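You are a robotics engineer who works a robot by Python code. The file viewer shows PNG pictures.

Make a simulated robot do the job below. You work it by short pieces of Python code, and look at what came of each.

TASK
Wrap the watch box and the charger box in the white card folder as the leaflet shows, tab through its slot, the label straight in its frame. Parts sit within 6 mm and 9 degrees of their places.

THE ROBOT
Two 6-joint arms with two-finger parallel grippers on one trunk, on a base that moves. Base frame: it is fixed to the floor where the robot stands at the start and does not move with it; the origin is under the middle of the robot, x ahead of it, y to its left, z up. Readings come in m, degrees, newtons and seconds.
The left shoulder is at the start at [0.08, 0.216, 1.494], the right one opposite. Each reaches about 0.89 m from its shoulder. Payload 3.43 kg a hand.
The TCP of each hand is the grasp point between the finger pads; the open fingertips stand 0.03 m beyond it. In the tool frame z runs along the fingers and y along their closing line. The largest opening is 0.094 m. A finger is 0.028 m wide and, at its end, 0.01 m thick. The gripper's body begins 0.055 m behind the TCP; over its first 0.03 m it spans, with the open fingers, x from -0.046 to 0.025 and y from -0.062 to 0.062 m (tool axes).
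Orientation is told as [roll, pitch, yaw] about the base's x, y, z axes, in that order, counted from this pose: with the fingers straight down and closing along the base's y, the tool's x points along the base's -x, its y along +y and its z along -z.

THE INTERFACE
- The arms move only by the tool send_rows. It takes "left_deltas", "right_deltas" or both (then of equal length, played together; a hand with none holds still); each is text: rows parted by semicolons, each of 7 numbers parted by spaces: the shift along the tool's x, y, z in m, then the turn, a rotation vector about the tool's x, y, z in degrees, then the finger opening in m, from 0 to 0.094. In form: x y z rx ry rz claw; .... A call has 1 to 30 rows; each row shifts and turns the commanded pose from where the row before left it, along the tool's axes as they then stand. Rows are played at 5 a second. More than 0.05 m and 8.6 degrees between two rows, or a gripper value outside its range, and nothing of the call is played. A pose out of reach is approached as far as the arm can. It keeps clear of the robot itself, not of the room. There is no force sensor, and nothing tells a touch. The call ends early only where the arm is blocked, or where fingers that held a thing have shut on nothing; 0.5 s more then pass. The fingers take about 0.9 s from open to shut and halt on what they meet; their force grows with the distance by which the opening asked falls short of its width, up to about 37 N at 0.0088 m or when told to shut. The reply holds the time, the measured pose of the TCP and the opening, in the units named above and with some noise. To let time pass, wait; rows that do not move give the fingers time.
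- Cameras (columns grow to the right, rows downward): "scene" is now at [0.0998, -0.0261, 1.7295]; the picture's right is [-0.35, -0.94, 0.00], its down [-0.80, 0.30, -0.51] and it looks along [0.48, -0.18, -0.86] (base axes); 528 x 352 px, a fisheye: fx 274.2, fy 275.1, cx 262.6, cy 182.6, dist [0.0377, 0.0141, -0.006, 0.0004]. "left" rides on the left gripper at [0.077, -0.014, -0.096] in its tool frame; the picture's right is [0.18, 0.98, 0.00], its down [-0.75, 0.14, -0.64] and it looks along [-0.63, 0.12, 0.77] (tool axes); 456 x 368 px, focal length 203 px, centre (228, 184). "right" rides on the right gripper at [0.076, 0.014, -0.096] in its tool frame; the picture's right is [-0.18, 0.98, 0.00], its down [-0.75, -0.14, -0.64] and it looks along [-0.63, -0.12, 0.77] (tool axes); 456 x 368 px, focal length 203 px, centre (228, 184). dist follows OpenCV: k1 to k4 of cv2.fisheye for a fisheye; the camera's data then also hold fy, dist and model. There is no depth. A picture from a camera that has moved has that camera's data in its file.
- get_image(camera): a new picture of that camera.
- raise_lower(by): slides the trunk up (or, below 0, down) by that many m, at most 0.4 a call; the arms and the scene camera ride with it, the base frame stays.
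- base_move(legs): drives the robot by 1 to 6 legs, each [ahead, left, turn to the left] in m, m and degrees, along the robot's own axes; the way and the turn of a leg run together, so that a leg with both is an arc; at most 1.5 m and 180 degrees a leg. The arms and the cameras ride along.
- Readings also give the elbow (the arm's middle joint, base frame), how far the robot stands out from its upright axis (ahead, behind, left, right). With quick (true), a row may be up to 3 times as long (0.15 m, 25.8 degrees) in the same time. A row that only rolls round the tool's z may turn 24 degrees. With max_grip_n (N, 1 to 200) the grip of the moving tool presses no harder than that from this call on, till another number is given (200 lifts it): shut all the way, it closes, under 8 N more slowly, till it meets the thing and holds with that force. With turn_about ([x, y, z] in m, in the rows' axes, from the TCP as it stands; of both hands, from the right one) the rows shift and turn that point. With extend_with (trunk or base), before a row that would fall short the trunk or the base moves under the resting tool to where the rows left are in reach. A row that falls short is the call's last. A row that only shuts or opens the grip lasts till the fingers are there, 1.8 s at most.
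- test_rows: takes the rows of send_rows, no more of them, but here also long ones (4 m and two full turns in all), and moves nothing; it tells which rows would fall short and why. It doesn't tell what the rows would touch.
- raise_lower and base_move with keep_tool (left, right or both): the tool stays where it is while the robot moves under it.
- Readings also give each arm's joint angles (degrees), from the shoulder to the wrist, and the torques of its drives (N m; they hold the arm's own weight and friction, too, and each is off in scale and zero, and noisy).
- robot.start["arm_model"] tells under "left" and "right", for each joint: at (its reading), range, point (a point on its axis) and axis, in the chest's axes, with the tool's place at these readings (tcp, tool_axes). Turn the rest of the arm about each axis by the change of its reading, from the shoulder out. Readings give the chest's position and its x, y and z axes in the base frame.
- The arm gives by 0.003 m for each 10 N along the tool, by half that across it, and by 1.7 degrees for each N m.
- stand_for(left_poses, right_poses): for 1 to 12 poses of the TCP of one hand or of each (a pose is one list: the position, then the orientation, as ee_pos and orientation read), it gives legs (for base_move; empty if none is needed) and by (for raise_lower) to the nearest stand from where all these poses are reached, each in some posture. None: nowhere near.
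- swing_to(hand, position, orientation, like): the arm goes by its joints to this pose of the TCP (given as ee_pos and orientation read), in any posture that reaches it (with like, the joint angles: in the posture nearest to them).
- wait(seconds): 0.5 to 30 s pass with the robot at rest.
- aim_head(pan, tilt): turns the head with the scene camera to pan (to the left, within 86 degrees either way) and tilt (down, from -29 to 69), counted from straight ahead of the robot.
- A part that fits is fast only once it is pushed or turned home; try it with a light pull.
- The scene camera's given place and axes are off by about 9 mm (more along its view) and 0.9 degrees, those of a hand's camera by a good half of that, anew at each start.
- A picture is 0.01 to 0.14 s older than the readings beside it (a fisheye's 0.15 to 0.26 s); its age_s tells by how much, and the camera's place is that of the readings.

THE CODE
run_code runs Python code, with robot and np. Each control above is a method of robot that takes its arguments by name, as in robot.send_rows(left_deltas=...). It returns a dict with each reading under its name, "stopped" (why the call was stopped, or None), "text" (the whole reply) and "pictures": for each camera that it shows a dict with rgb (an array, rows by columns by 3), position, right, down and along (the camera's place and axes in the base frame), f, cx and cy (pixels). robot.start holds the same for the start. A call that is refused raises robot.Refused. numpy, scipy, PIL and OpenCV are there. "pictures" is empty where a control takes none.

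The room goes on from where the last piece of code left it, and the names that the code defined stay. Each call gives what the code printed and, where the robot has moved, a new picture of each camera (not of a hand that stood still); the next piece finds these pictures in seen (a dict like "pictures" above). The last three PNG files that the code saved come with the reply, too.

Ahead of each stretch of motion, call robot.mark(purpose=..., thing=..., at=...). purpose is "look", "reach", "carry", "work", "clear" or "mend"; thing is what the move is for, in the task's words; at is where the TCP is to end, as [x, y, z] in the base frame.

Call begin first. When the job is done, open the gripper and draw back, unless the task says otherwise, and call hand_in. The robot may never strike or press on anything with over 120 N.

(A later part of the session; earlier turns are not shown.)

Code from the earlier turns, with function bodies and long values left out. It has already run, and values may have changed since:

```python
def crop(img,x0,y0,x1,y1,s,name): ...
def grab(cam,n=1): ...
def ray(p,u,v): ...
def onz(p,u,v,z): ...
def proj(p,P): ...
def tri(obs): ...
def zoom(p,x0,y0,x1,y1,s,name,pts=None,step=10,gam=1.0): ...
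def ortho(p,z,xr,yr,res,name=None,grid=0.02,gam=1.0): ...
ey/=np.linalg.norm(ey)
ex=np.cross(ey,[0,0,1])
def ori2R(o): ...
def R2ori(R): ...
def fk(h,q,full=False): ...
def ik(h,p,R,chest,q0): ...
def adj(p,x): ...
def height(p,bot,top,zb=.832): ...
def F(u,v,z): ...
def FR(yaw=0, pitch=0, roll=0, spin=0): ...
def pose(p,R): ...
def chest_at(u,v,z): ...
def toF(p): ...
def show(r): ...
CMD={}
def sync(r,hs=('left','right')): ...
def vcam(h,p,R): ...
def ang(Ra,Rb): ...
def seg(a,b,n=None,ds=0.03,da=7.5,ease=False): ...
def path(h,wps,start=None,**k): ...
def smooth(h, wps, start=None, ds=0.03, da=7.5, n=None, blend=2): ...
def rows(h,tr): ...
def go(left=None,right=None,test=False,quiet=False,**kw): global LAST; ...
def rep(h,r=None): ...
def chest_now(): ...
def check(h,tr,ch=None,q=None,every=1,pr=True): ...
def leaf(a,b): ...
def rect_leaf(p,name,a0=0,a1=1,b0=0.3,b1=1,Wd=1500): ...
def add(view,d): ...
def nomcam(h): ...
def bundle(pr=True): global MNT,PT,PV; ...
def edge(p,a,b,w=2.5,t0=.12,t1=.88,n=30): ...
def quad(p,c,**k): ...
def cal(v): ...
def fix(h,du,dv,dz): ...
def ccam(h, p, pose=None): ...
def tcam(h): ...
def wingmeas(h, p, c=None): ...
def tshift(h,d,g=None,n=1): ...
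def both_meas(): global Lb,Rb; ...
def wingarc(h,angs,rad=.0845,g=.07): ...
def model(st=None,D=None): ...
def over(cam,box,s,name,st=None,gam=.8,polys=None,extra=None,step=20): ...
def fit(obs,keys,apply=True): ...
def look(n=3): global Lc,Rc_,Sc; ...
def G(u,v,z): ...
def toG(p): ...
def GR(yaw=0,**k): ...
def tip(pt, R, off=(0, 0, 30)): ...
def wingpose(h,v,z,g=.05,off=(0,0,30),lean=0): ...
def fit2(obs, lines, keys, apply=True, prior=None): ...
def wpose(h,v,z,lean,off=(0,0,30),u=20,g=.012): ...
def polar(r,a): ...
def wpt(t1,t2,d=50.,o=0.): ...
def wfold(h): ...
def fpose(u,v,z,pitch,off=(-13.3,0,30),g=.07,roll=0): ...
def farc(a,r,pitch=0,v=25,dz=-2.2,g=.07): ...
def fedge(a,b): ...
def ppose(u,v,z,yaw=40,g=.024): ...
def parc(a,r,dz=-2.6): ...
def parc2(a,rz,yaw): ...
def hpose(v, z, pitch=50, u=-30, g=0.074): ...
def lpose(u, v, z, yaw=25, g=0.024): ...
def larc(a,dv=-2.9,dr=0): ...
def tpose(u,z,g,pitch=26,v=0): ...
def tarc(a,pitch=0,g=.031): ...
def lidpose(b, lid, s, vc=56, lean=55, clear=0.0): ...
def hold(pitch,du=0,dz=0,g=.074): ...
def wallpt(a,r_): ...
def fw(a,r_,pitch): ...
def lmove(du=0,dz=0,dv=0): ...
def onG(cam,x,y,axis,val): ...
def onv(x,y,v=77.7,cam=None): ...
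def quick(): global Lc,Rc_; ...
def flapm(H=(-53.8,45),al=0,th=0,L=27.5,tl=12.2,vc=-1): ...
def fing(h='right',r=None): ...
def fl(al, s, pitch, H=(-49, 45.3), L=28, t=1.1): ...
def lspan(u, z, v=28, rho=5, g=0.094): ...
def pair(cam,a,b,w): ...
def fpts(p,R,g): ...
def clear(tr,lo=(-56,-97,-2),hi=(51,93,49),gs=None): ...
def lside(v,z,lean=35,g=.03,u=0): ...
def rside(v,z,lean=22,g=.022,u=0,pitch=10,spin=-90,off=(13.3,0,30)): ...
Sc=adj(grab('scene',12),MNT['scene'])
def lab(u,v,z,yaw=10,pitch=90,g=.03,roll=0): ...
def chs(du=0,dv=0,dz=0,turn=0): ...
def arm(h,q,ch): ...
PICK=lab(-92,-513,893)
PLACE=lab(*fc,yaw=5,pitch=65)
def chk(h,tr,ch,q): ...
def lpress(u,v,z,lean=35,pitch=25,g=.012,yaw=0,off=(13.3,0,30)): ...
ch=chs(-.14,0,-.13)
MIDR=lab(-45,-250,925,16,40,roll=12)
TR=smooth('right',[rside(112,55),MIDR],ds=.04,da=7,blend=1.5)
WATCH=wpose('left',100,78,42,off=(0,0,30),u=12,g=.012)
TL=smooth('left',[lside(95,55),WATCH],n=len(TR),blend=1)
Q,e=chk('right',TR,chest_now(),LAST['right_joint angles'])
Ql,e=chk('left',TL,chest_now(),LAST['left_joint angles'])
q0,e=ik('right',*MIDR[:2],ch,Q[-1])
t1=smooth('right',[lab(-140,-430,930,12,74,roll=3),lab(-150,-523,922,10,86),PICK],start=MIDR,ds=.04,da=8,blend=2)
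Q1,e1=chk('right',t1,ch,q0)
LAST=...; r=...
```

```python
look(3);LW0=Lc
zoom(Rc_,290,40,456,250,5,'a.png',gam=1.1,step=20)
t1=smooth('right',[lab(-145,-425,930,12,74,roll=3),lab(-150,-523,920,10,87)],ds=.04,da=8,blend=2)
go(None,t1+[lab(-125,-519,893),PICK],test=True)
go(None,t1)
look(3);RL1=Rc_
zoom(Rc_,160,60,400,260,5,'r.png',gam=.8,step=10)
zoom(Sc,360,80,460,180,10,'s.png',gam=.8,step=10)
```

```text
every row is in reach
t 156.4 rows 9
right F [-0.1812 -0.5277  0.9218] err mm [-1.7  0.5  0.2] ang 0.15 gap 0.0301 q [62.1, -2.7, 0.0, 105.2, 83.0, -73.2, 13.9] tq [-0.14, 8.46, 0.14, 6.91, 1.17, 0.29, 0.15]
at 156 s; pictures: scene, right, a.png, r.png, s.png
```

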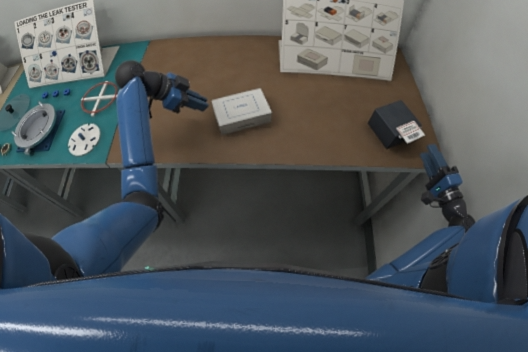

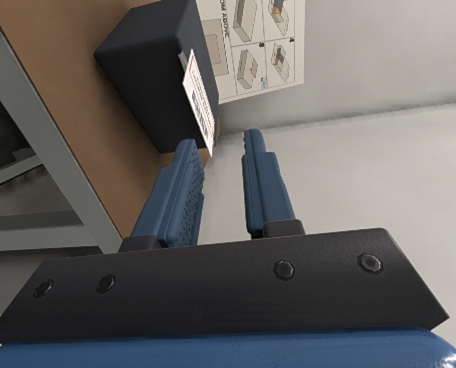

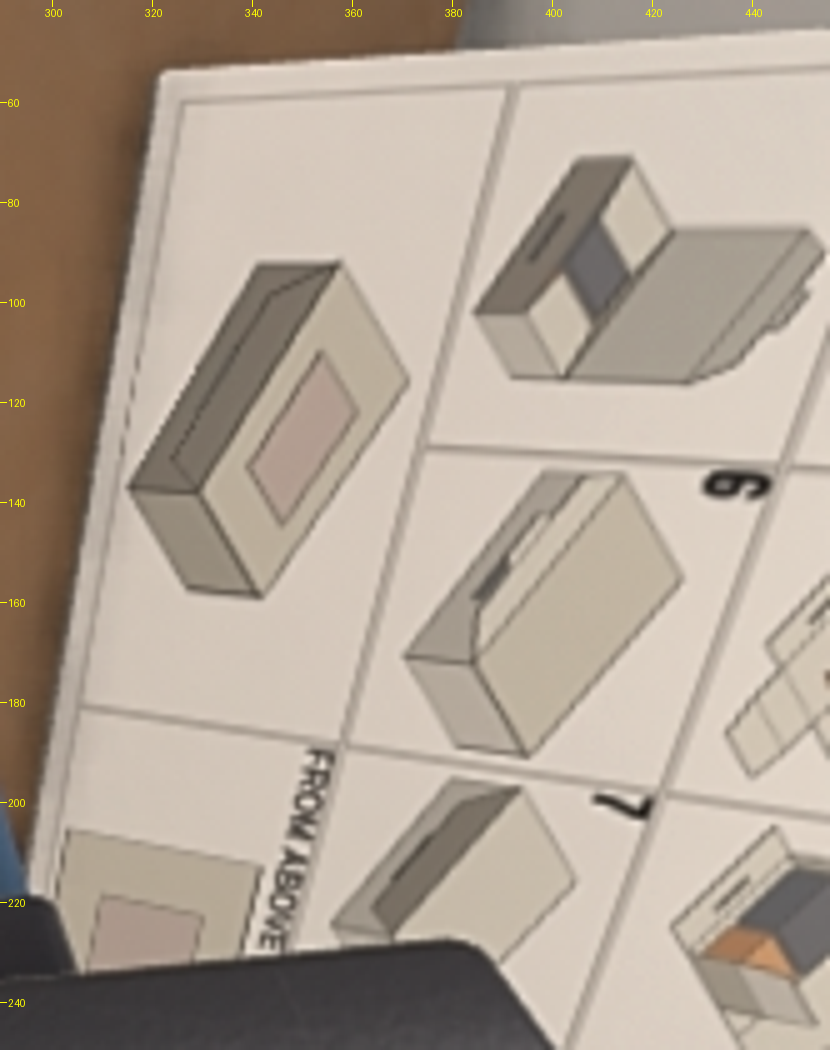

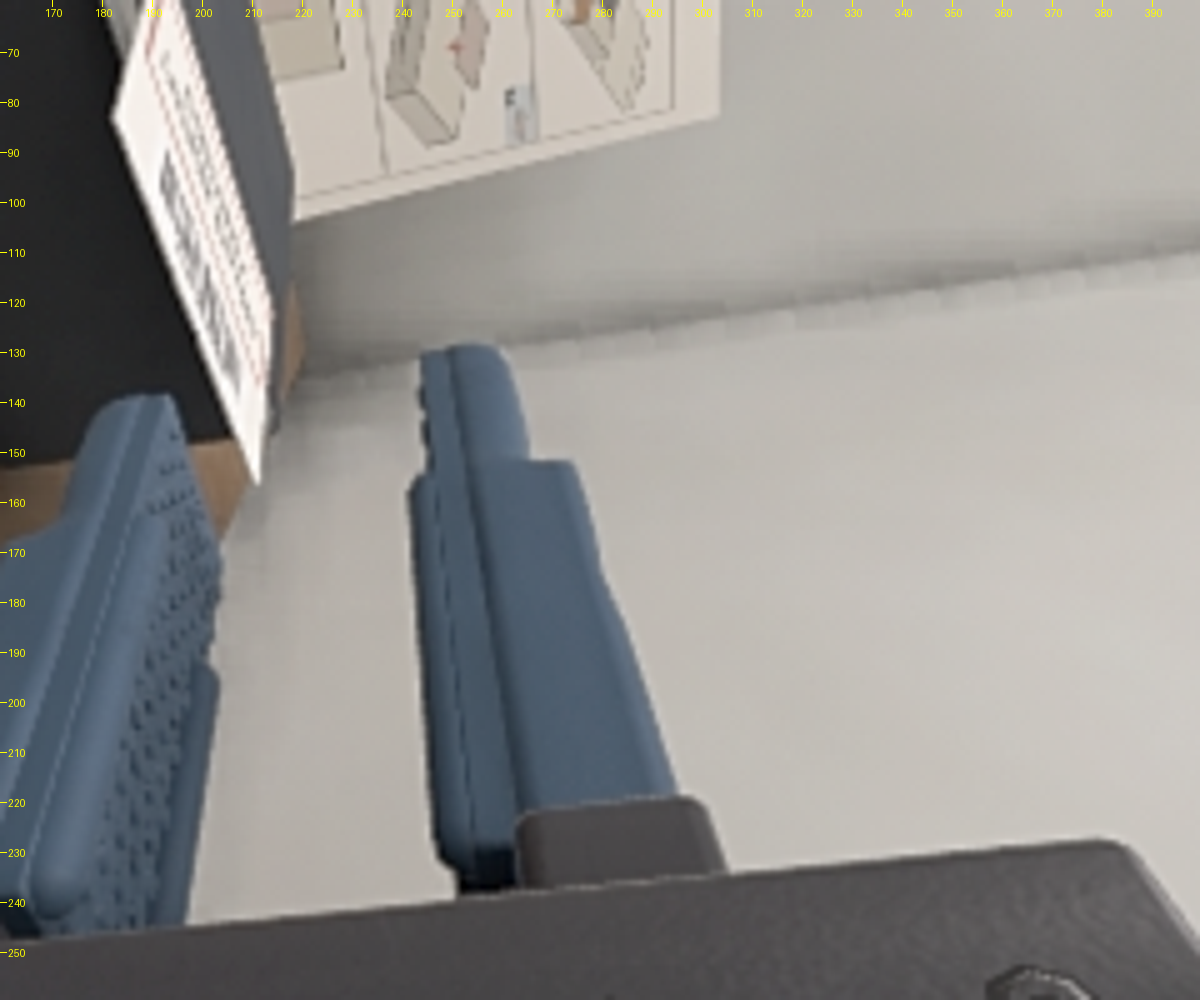

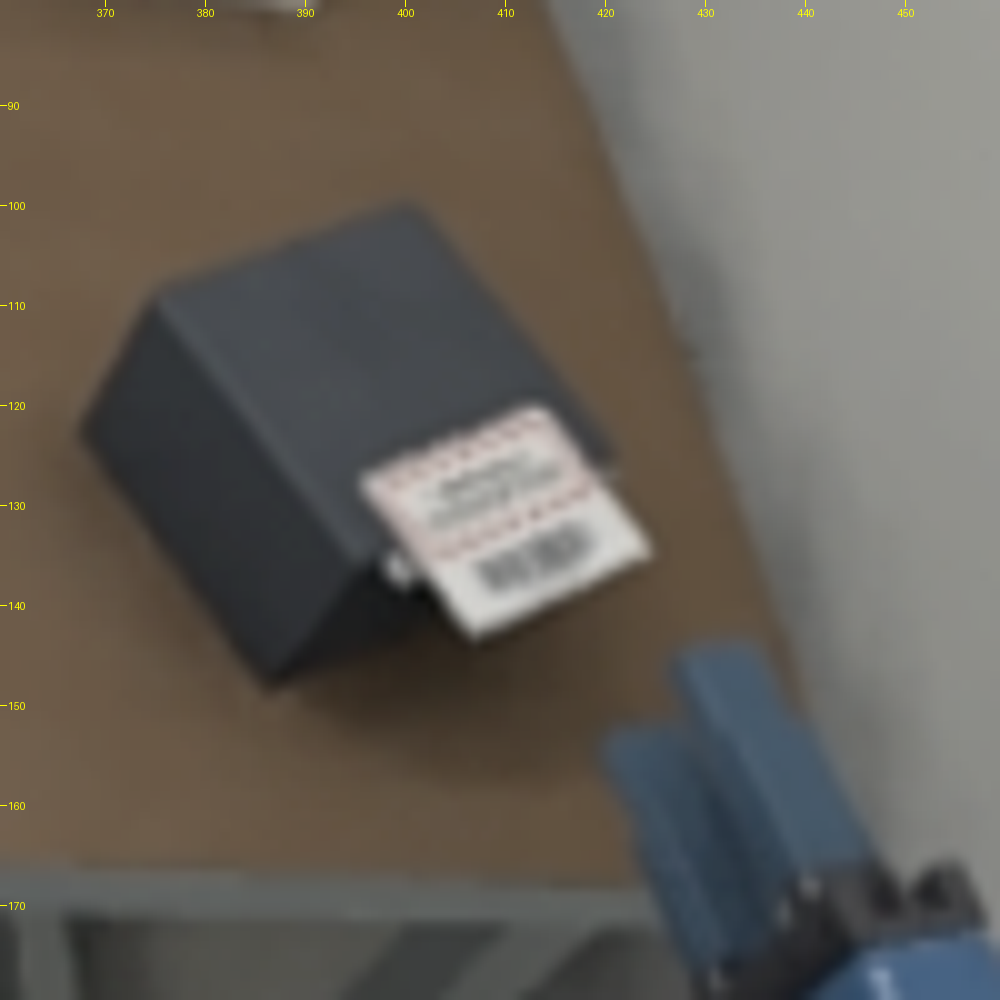

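```python
zoom(Rc_,165,35,235,165,9,'r.png',gam=.9,step=5)
SL1=Sc
ob=dict(BL=((191.5,48.5),(395.3,127.5)),BR=((214,119.5),(413.8,119.7)),FR=((211,157),(424.8,135)),FL=((181.5,83),(406.7,143.6)))
for k,(a,b) in ob.items():
    o1,d1=Rc_['position'],ray(Rc_,*a);o2,d2=Sc['position'],ray(Sc,*b)
    t=np.linalg.lstsq(np.c_[d1,-d2],o2-o1,rcond=None)[0];A_,B_=o1+t[0]*d1,o2+t[1]*d2
    print(k,(toF(A_)*1000).round(1),(toF(B_)*1000).round(1))
```

```text
BL [ -67.1 -454.9  897.7] [ -68.2 -451.4  894.5]
BR [ -35.8 -523.4  898.7] [ -35.8 -523.6  898.9]
FR [ -89.6 -548.1  898.8] [ -89.4 -547.   898.1]
FL [-121.6 -478.5  898. ] [-122.5 -474.9  894.9]
at 156 s; pictures: r.png
```

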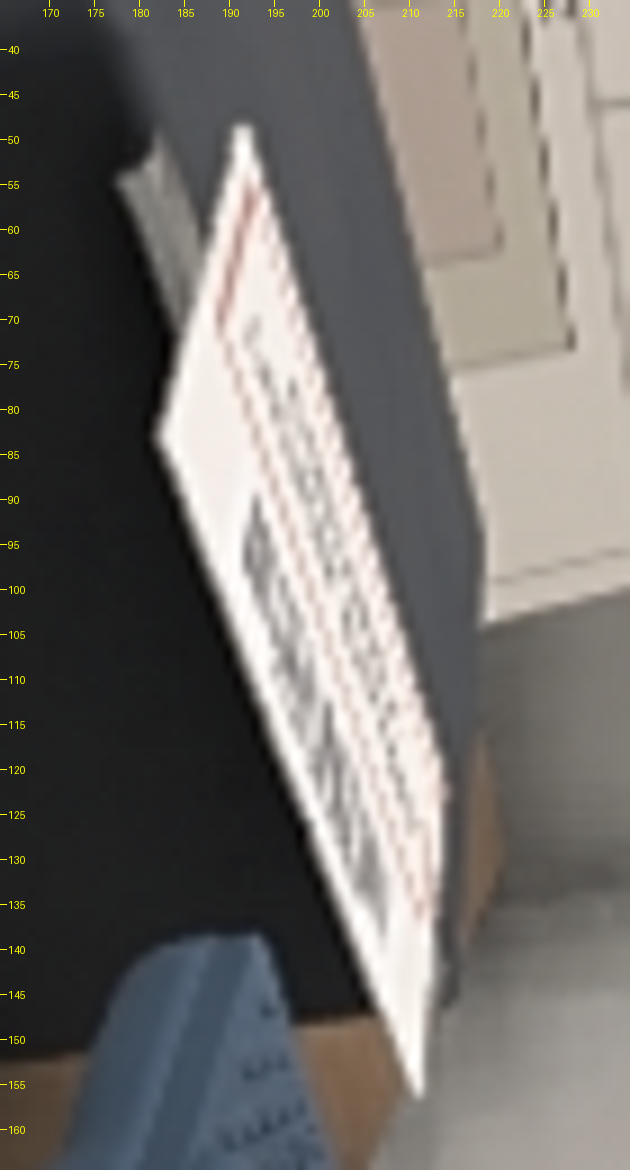

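```python
t1=smooth('right',[lab(-135,-519,900,12,90,g=.02),lab(-116,-515.3,897,12,90,g=.02)],ds=.02,blend=1)
go(None,t1)
look(3);RL2=Rc_
zoom(Rc_,180,10,290,170,7,'r.png',gam=.9,step=5)
zoom(Sc,380,100,460,180,12,'s.png',gam=.8,step=5)
```

```text
t 157.5 rows 4
right F [-0.1469 -0.5206  0.8972] err mm [-1.5  0.9  0.2] ang 0.2 gap 0.02 q [56.9, -0.2, 0.0, 96.3, 87.4, -69.0, 6.5] tq [0.76, 9.29, 0.06, 7.05, 1.14, 0.06, 0.15]
at 158 s; pictures: scene, right, r.png, s.png
```

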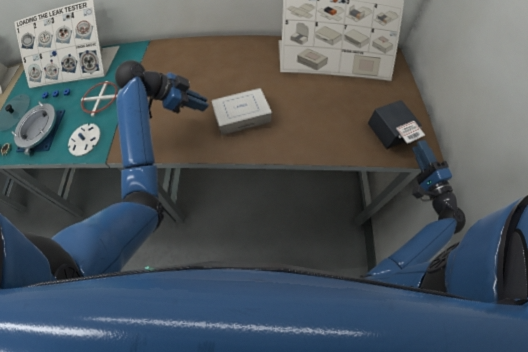

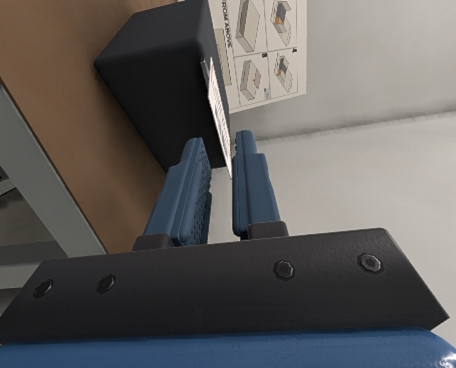

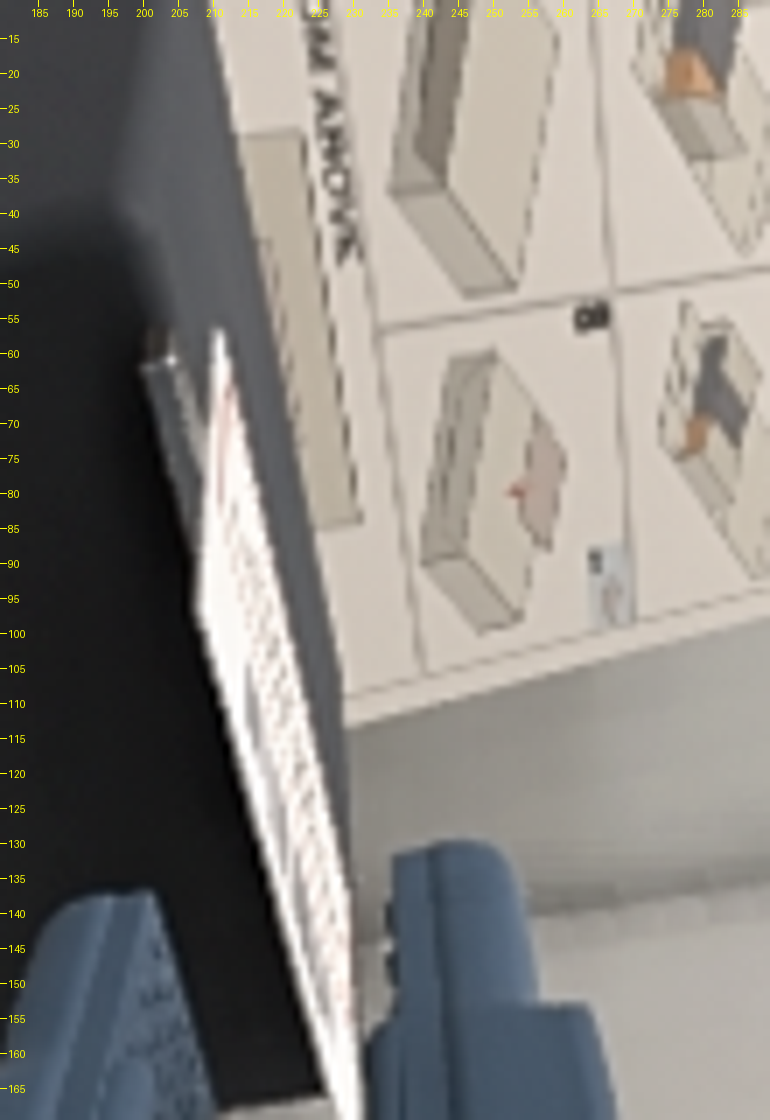

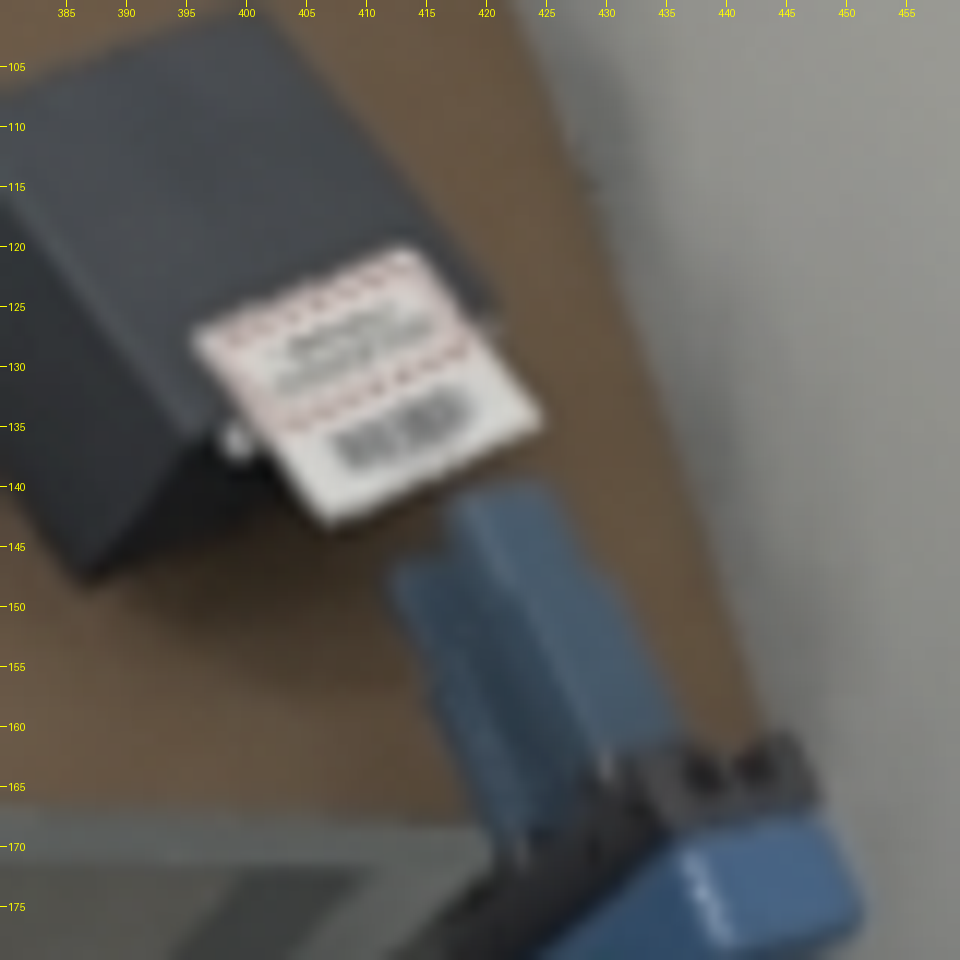

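```python
zoom(Rc_,200,125,250,190,14,'r.png',gam=.9,step=5)
for k,a,b in(('BL',(191.6,48.7),(210.6,56.8)),('FL',(182,83),(207.6,96.5)),('FR',(211,156.5),(231.3,178)),('BR',(214,121),(229.3,137))):
    X,res=tri([(RL1,*a),(RL2,*b)]);print(k,(toF(X)*1000).round(1),res)
for zz in(.896,.897,.898,.899): print(zz,[(toF(onz(RL2,*b,zz))*1000).round(1)[:2] for b in((210.6,56.8),(207.6,96.5),(231.3,178))])
print([(toF(x)*1000).round(1) for f in fing() for x in f]);print(proj(Rc_,np.array([x for f in fing() for x in f])).round(1))
```

```text
BL [ -62.  -455.1  896.5] [array([0.1, 0.7]), array([-0.1, -0.8])]
FL [-116.1 -479.   896.6] [array([-0. ,  0.6]), array([ 0. , -0.8])]
FR [ -82.9 -550.1  897.3] [array([ 0.1, -0.1]), array([-0.1,  0.1])]
BR [ -32.5 -526.1  897.6] [array([-0.1,  0.3]), array([ 0.1, -0.4])]
0.896 [array([ -57.6, -455.2]), array([-113.2, -479.6]), array([ -70.9, -555.7])]
0.897 [array([ -66.7, -456. ]), array([-119.6, -479.2]), array([ -79.4, -551.6])]
0.898 [array([ -75.8, -456.8]), array([-126. , -478.9]), array([ -87.9, -547.5])]
0.899 [array([ -85. , -457.7]), array([-132.4, -478.5]), array([ -96.4, -543.4])]
[array([-114.8, -527.4,  907.1]), array([-114.7, -527.4,  917.1]), array([-120.2, -501.4,  917.1]), array([-120.3, -501.4,  907.1]), array([-114.8, -527.4,  887.1]), array([-114.9, -527.4,  877.1]), array([-120.4, -501.4,  877.1]), array([-120.3, -501.4,  887.1])]
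[[238.  167.7]
 [252.5 165.6]
 [247.9 129.7]
 [231.5 132.4]
 [209.9 171.7]
 [196.2 173.7]
 [184.4 140.3]
 [199.8 137.7]]
at 158 s; pictures: r.png
```

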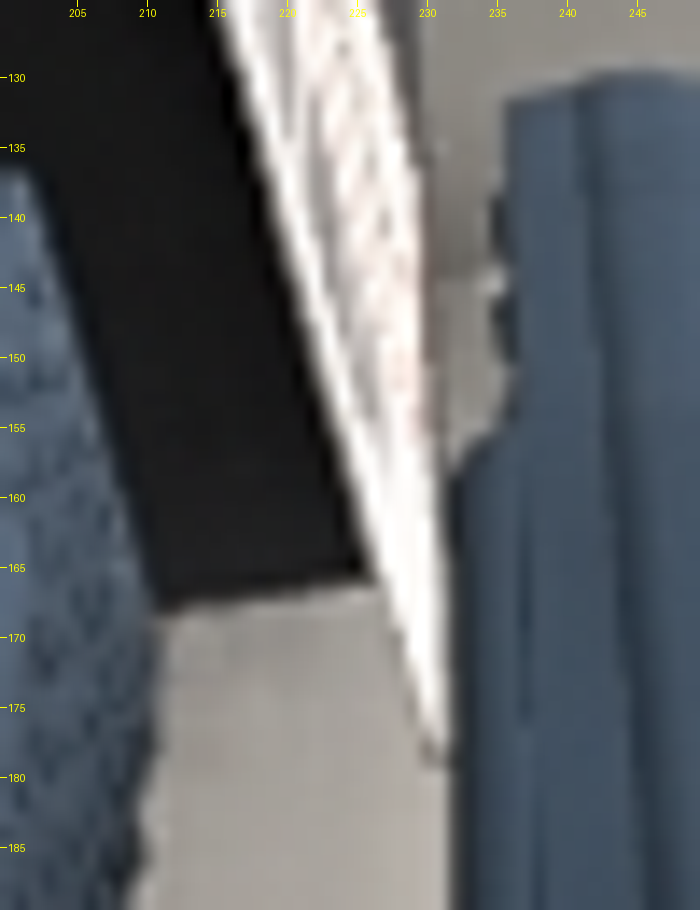

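```python
PICK=lab(-92,-510.3,895.3,12,90,g=.02)
robot.mark(purpose='reach',thing='label',at=[float(x) for x in PICK[0]])
go(None,path('right',[(PICK[0],PICK[1],.02,dict(n=3,ease=True)),(PICK[0],PICK[1],0.0)]),max_grip_n=200)
look(3);RL3=Rc_
zoom(Rc_,180,50,270,250,5,'r.png',gam=.8,step=10)
zoom(Sc,380,100,460,180,12,'s.png',gam=.8,step=5)
```

```text
t 159.1 rows 4
right F [-0.1234 -0.5172  0.8961] err mm [-2.1 -0.6  0.8] ang 0.41 gap 0.0006 q [53.4, 1.4, 0.0, 94.3, 87.0, -65.4, 6.3] tq [0.76, 11.84, 0.46, 7.26, 1.45, -0.02, 0.15]
at 159 s; pictures: scene, right, r.png, s.png
```

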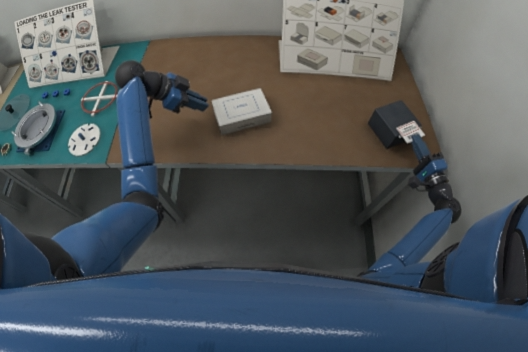

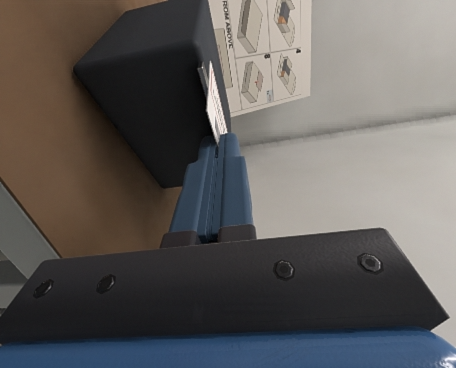

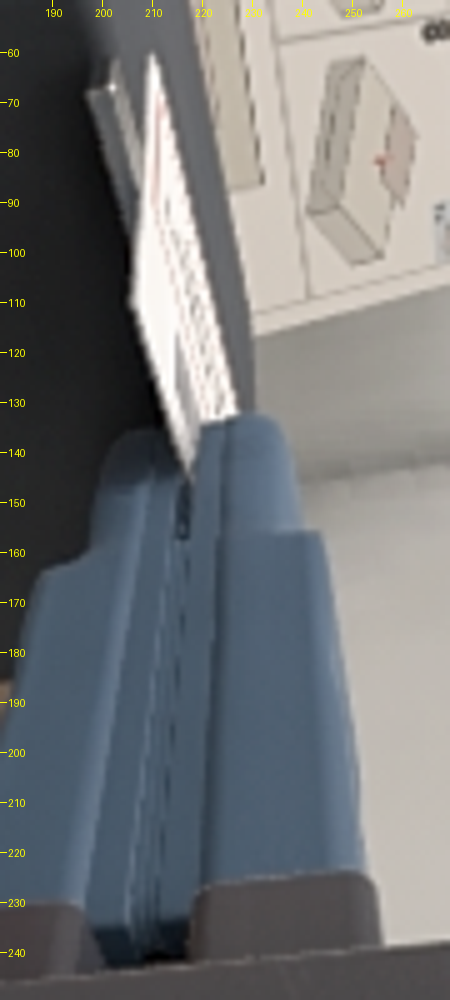

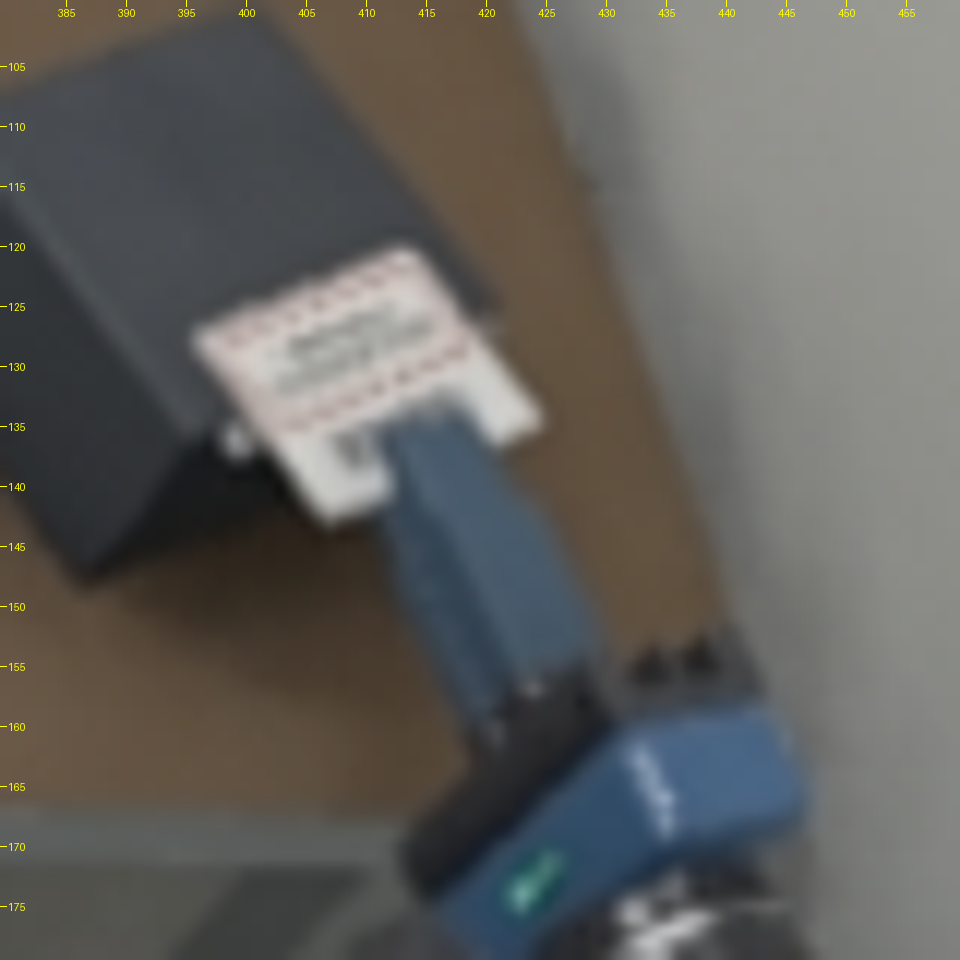

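```python
robot.mark(purpose='carry',thing='label',at=[float(x) for x in PLACE[0]])
d24=np.array([np.cos(np.radians(24)),np.sin(np.radians(24))])
def lp(s,dz,pitch=90): return lab(*(np.array([-92,-510.3])-s*d24),895.3+dz,12,pitch,g=0.0)
go(None,[lp(2,.5),lp(6,2),lp(11,4)])
look(2)
zoom(Rc_,160,30,270,200,6,'r.png',gam=.8,step=10)
zoom(Sc,360,90,460,180,10,'s.png',gam=.8,step=5)
```

```text
t 160.2 rows 3
right F [-0.1267 -0.5182  0.8955] err mm [ 4.7  2.8 -3.8] ang 0.72 gap 0.0006 q [54.4, 1.2, 0.0, 94.8, 86.9, -66.6, 6.7] tq [5.74, 12.35, 0.27, 9.12, 2.88, 0.44, 0.22]
at 160 s; pictures: scene, right, r.png, s.png
```

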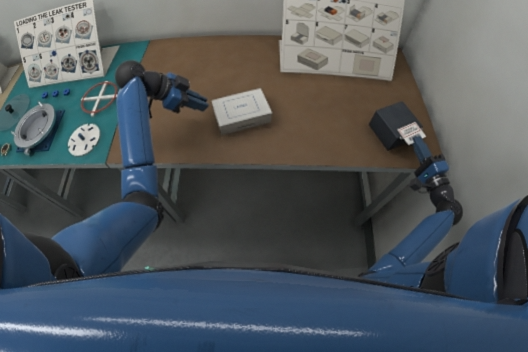

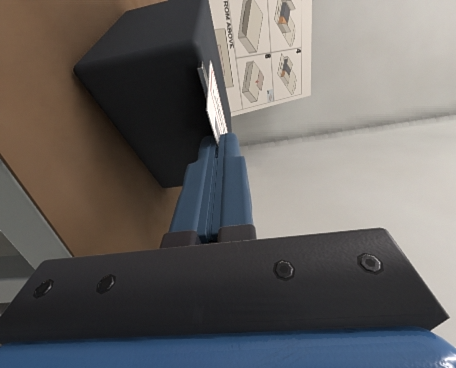

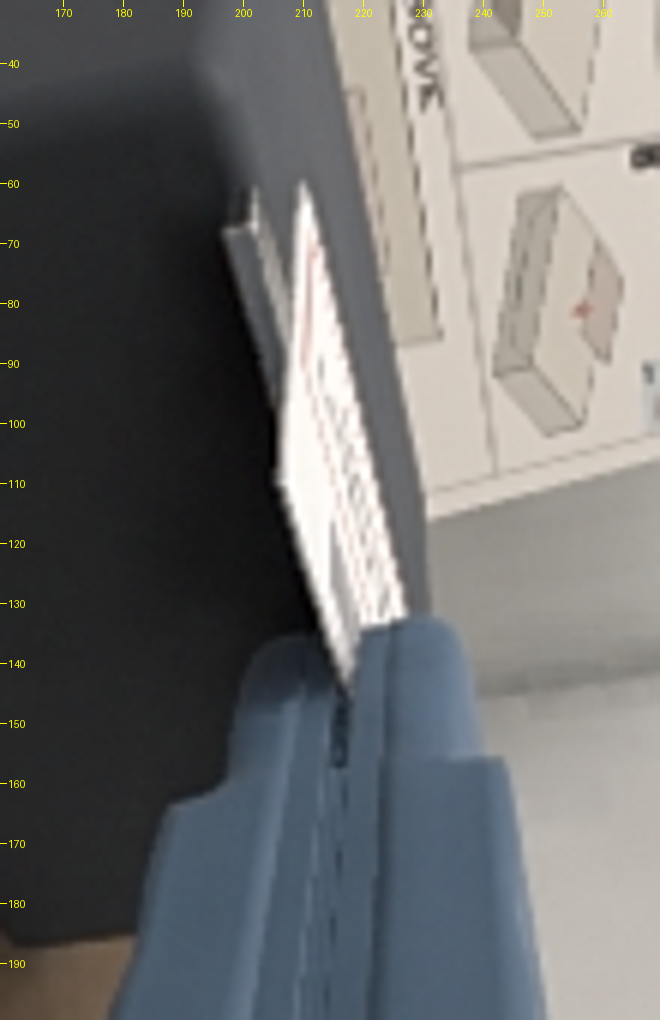

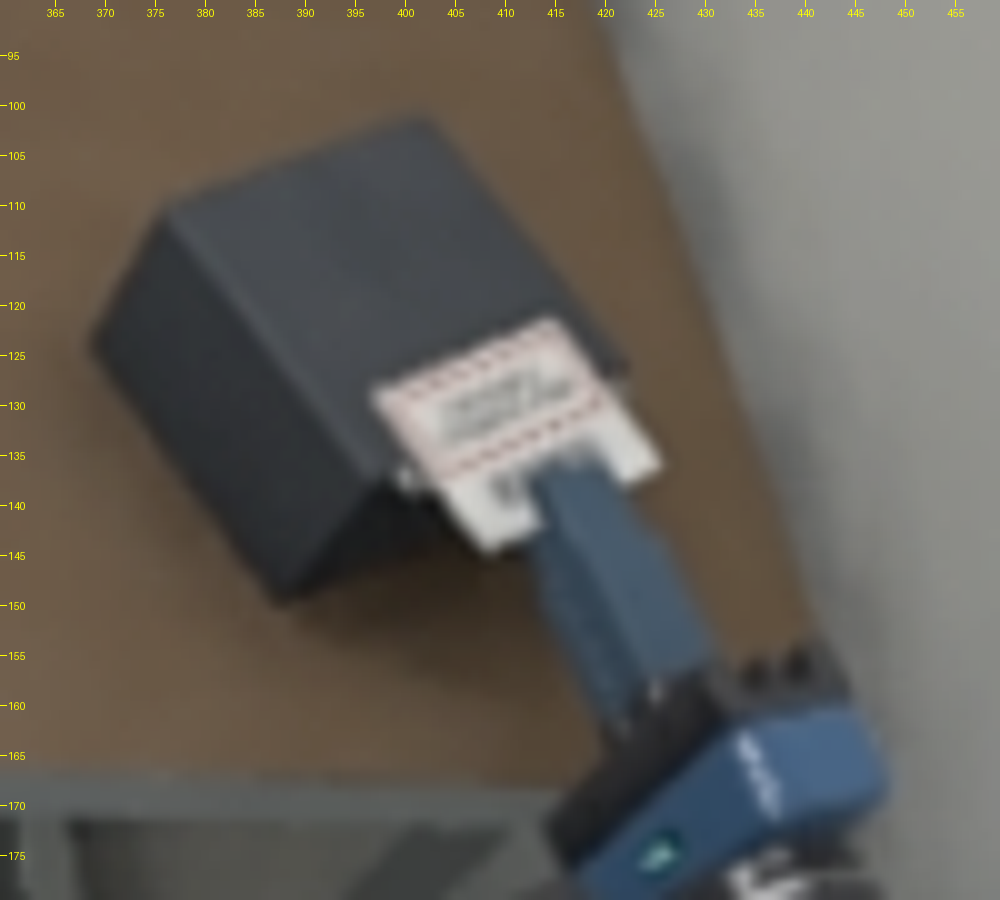

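```python
from scipy.spatial.transform import Rotation as Rt
P0=lp(4,0)
dF=ex*d24[0]+ey*d24[1];axF=np.cross([0,0,1],dF)   # label's left direction
piv=P0[0]+P0[1]@np.array([0,0,.03])+dF*.047
def peel(a,dz=0):
    Q=Rt.from_rotvec(axF*np.radians(a)).as_matrix();return (piv+Q@(P0[0]-piv)+np.array([0,0,dz/1000]),Q@P0[1],0.0)
print(toF(peel(10)[0]))
go(None,[peel(2.5,1),peel(5,1),peel(8,1)])
look(2)
zoom(Rc_,160,30,270,200,6,'r.png',gam=.8,step=10)
zoom(Sc,360,90,460,180,10,'s.png',gam=.8,step=5)
```

```text
[-0.1239 -0.5177  0.9086]
t 161.5 rows 3
right F [-0.1267 -0.5175  0.9034] err mm [-2.4  0.4 -3.5] ang 0.82 gap 0.0006 q [53.6, 1.7, 0.0, 100.9, 75.4, -68.5, 15.3] tq [0.92, 15.13, 0.22, 9.84, 3.31, 1.11, 0.36]
at 161 s; pictures: scene, right, r.png, s.png
```

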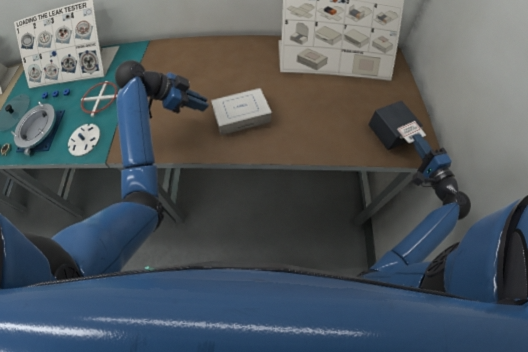

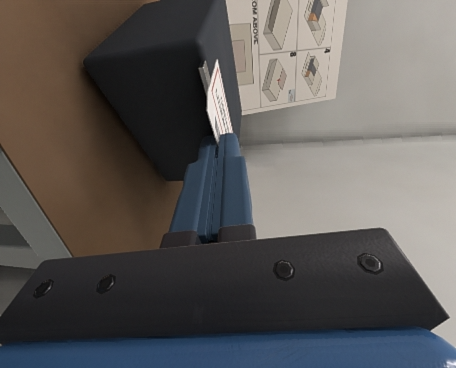

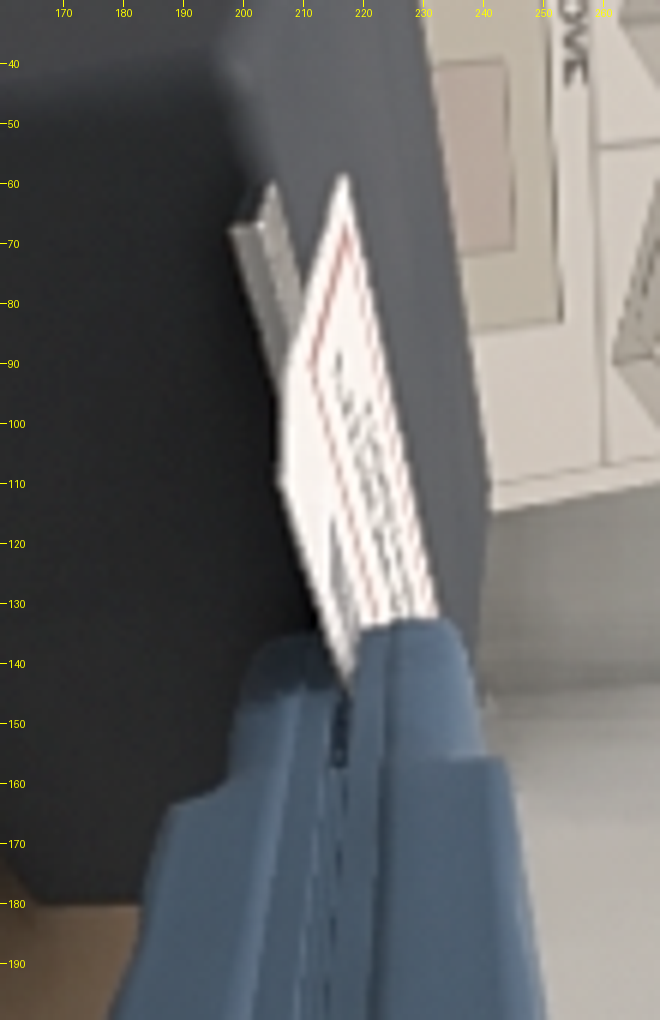

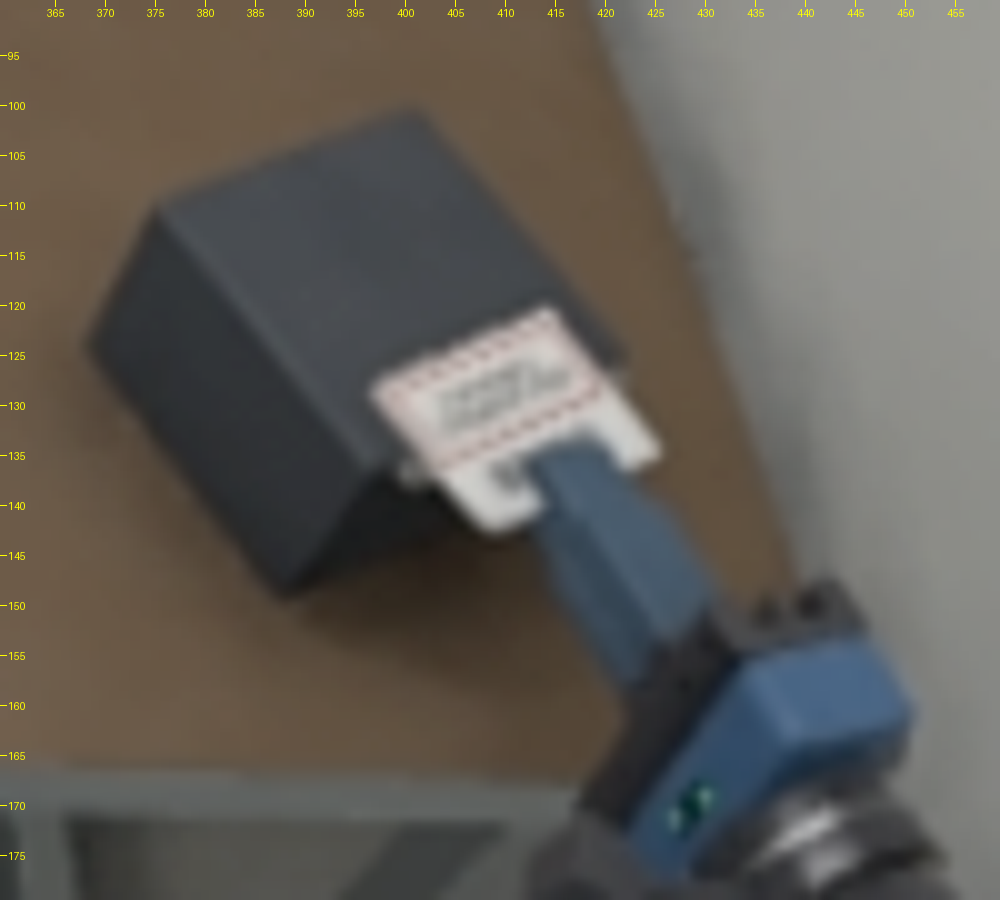

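```python
for k,a,b,c_ in(('BL',(191.6,48.7),(210.6,56.8),(209.8,60.5)),('FL',(182,83),(207.6,96.5),(205.6,110))):
    X,res=tri([(RL1,*a),(RL2,*b),(RL3,*c_)]);print(k,(toF(X)*1000).round(1),res)
def onplane(cam,x,y,p0,n): d=ray(cam,x,y);return cam['position']+d*((p0-cam['position'])@n)/(d@n)
FLp=F(-.1235,-.4805,.897)
for nm,xy in(('FL',(205.7,110)),('kink',(207,91)),('BL',(216.7,58.5))):
    X=onplane(Rc_,*xy,FLp,axF);print(nm,round((X-FLp)@dF*1000,1),round(X[2]*1000,1))
tp=np.array(LAST['right_ee_pos'])+ori2R(LAST['right_orientation'])@np.array([0,0,.03]);print('tip',(tp-FLp)@dF*1000,(tp-FLp)@axF*1000,tp[2])
for cam,xy in((RL3,(196.7,67.5)),(Rc_,(197.5,67.2))):
    X=onplane(cam,*xy,FLp+axF*.008,axF);print('bar',round((X-FLp)@dF*1000,1),round(X[2]*1000,1))
zoom(Rc_,190,50,240,150,11,'r.png',gam=1,step=5)
```

```text
BL [ -60.8 -454.8  896.3] [array([0.1, 0.5]), array([-0.3, -1. ]), array([0.2, 0.5])]
FL [-114.7 -479.   896.1] [array([0. , 0.6]), array([-0.3, -0.9]), array([0.4, 0.2])]
FL 2.9 901.5
kink 21.3 898.6
BL 63.6 897.1
tip 11.094497106405793 -38.59853471756333 0.8989161532966441
bar 34.9 892.5
bar 33.1 893.0
at 161 s; pictures: r.png
```

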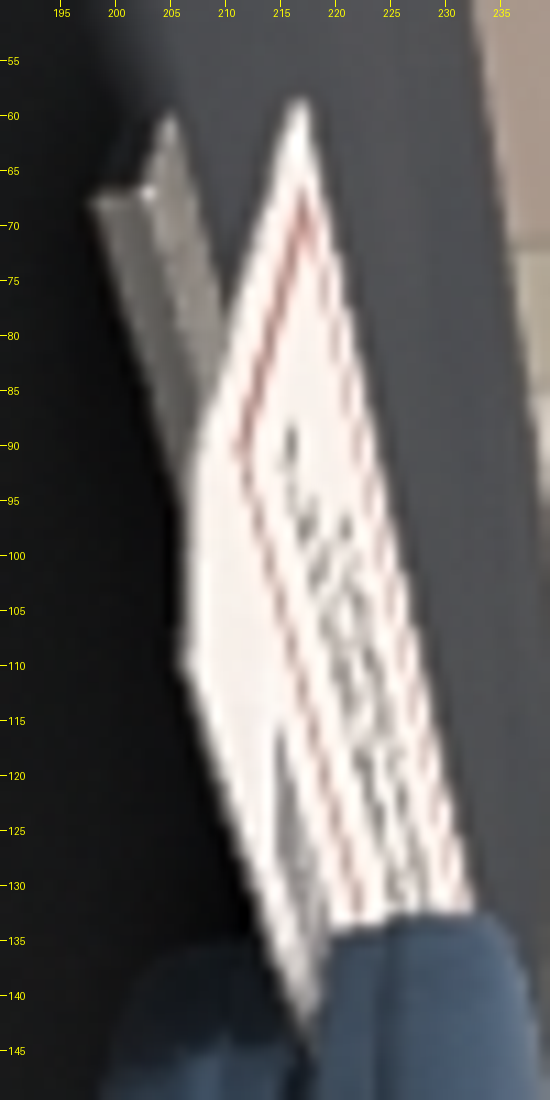

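```python
P1=CMD['right'];Q8=Rt.from_rotvec(axF*np.radians(8)).as_matrix()
piv2=P1[0]+P1[1]@np.array([0,0,.03])+Q8@dF*.0092
def peel2(a,dz=0,ds=0):
    Q=Rt.from_rotvec(axF*np.radians(a-8)).as_matrix();return (piv2+Q@(P1[0]-piv2)+np.array([0,0,dz/1000])+dF*ds/1000,Q@P1[1],0.0)
t1=[peel2(a,-.7) for a in(12,17,23,29,35,40)]
check('right',t1+[peel2(60,40)]);go(None,t1,test=True)
go(None,t1)
look(2)
zoom(Rc_,160,30,330,200,6,'r.png',gam=.8,step=10)
zoom(Sc,360,80,460,170,10,'s.png',gam=.8,step=5)
```

```text
right n 7 maxerr 0.0 at 3 min [  37.    2.    0.  103.   20. -110.   19.] max [ 53.  21.   0. 116.  71. -69.  44.] step 22.0
every row is in reach
t 163.1 rows 6
right F [-0.1183 -0.5122  0.9253] err mm [-1.9  2.1 -0.3] ang 0.92 gap 0.0006 q [45.5, 9.1, 0.0, 114.1, 38.5, -87.8, 36.9] tq [1.26, 17.12, 0.13, 9.28, 1.8, 2.1, 0.6]
at 163 s; pictures: scene, right, r.png, s.png
```

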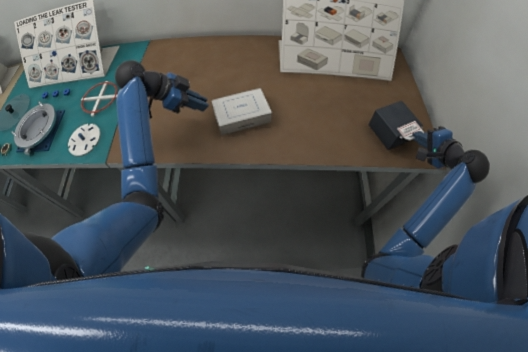

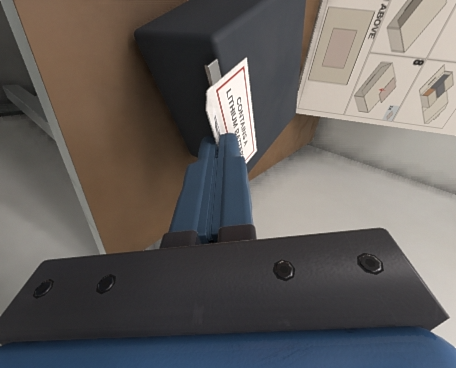

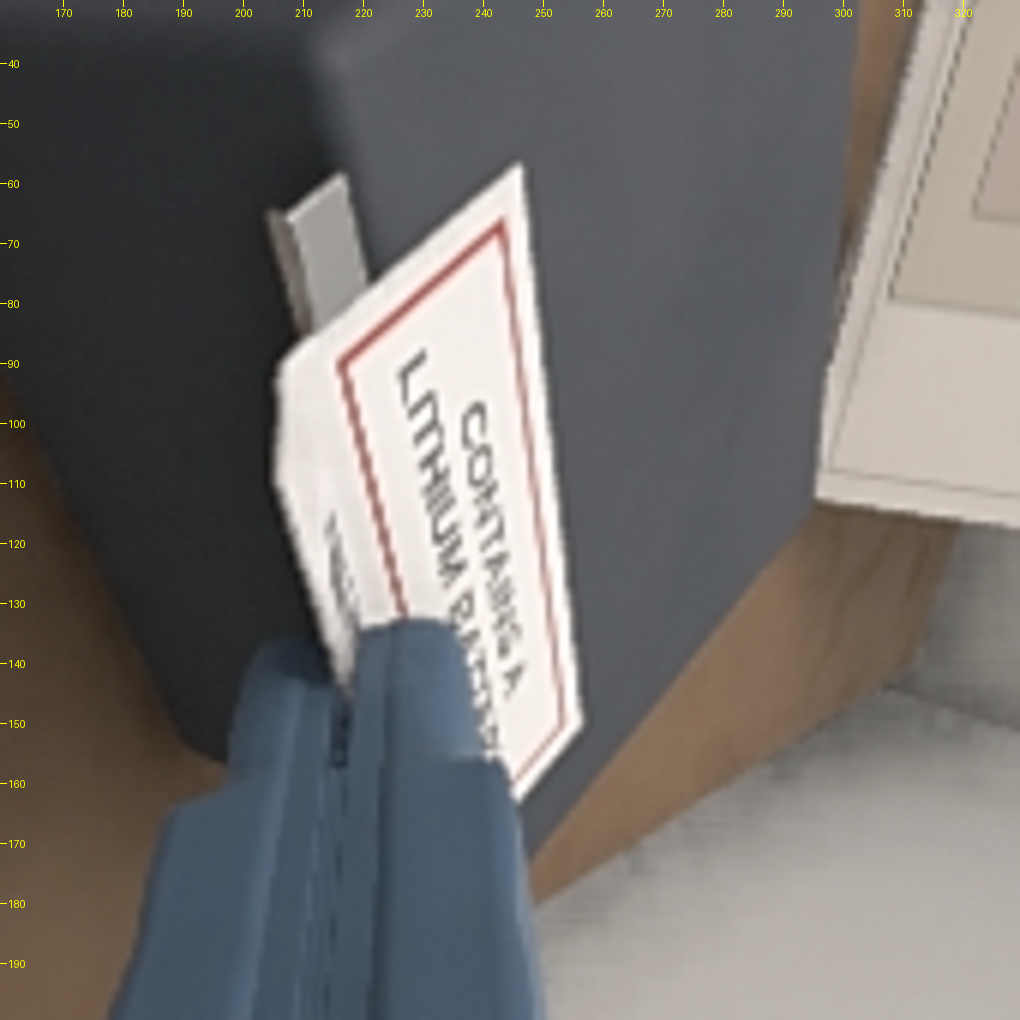

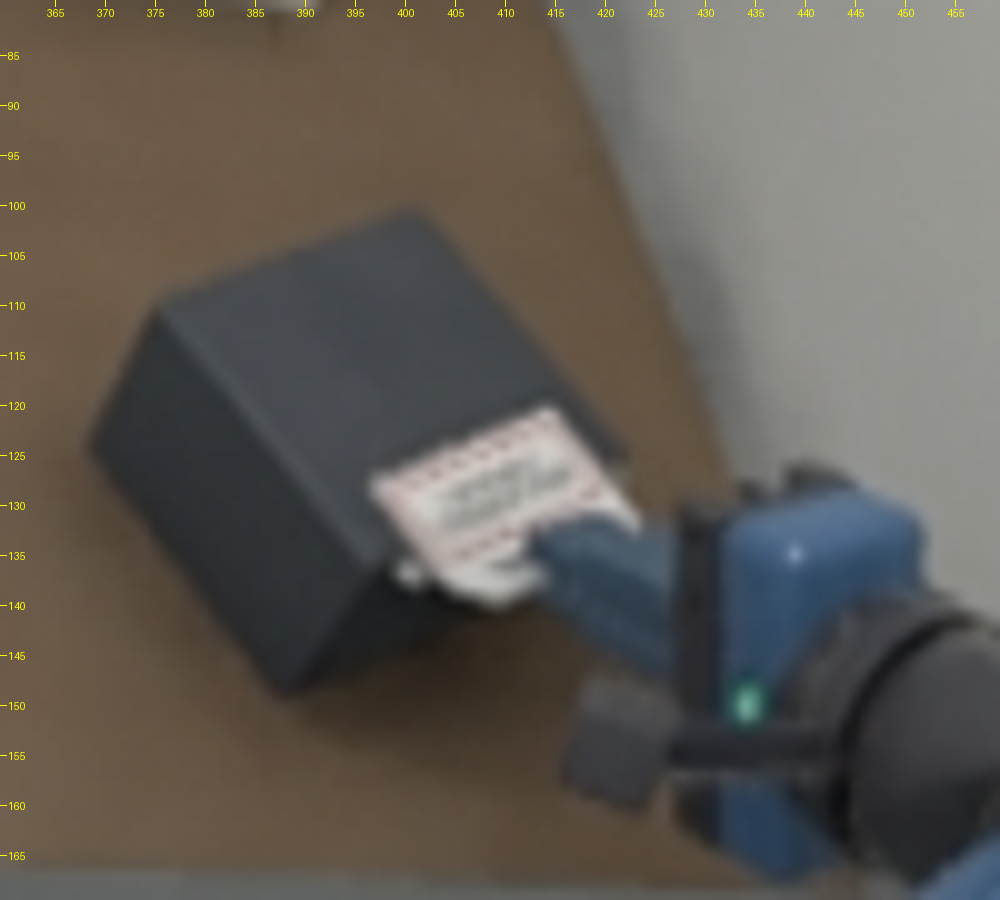

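```python
import cv2
def shift(a,b,box):
    x0,y0,x1,y1=box;f=lambda c:cv2.cvtColor(np.asarray(c['rgb']).astype(np.uint8),cv2.COLOR_RGB2GRAY).astype(np.float32)
    W_=np.array([[1,0,x0],[0,1,y0]],np.float32)
    _,W_=cv2.findTransformECC(f(a)[y0:y1,x0:x1],f(b),W_,cv2.MOTION_TRANSLATION,(3,100,1e-6),None,1);return (W_[:,2]-[x0,y0]).round(2)
Sc=adj(grab('scene',6),MNT['scene'])
for nm,b in dict(leaflet=(340,40,400,85),leafletL=(270,30,330,80),pkg=(225,85,280,135),disp=(362,98,392,130),dispF=(378,135,393,153),dispB=(385,95,415,115),table=(340,160,380,180),tester=(10,100,100,160)).items(): print(nm,shift(SL1,Sc,b))
print(SL1['position'],Sc['position'],SL1['along'],Sc['along'])
print(proj(SL1,F(-.05,-.45,.88)),proj(Sc,F(-.05,-.45,.88)))
print(LAST['text'])
```

```text
leaflet [ 0.14 -0.02]
leafletL [ 0.04 -0.05]
pkg [0.02 0.04]
disp [0.78 0.82]
dispF [1.37 1.29]
dispB [0.68 0.72]
table [-0.01  0.12]
tester [-0.1   0.04]
[ 0.1243 -0.0997  1.4885] [ 0.1256 -0.1002  1.4884] [ 0.4087  0.0778 -0.9094] [ 0.4079  0.0781 -0.9097]
[[391.5502 125.3169]] [[391.5708 125.3374]]
time: 163.1
left_ee_pos: [0.5756, 0.1837, 0.9224]
left_orientation: [0.1, -42.1, -58.2]
left_finger_gap: 0.0115
left_joint angles: [9.9, 25.5, 0.0, 93.5, 43.4, -105.5, -63.7]
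left_joint torques: [0.73, 16.59, -0.11, 7.44, 0.92, 0.38, 0.07]
left_elbow: [0.227, 0.1852, 0.953]
right_ee_pos: [0.6194, -0.4551, 0.9253]
right_orientation: [50.2, -8.5, -62.2]
right_finger_gap: 0.0006
right_joint angles: [45.5, 9.1, 0.0, 114.1, 38.5, -87.8, 36.9]
right_joint torques: [1.26, 17.12, 0.13, 9.28, 1.8, 2.1, 0.6]
right_elbow: [0.2293, -0.3583, 0.9129]
right joints allow a turn about the tool's z of: [130.0, -210.0]
trunk travel left (down, up): [-0.595, 0.245]
robot x, y, heading: [0.0286, -0.1163, 12.8]
stands out: [0.643, 0.411, 0.368, 0.544]
chest position: [0.0256, -0.1167, 1.2637]
chest axes: [[0.9745, 0.2246, -0.0009], [-0.2246, 0.9745, 0.0003], [0.001, -0.0001, 1.0]]
head pan, tilt: [0.0, 64.9]
at 163 s; pictures: none, as the robot has not moved
```

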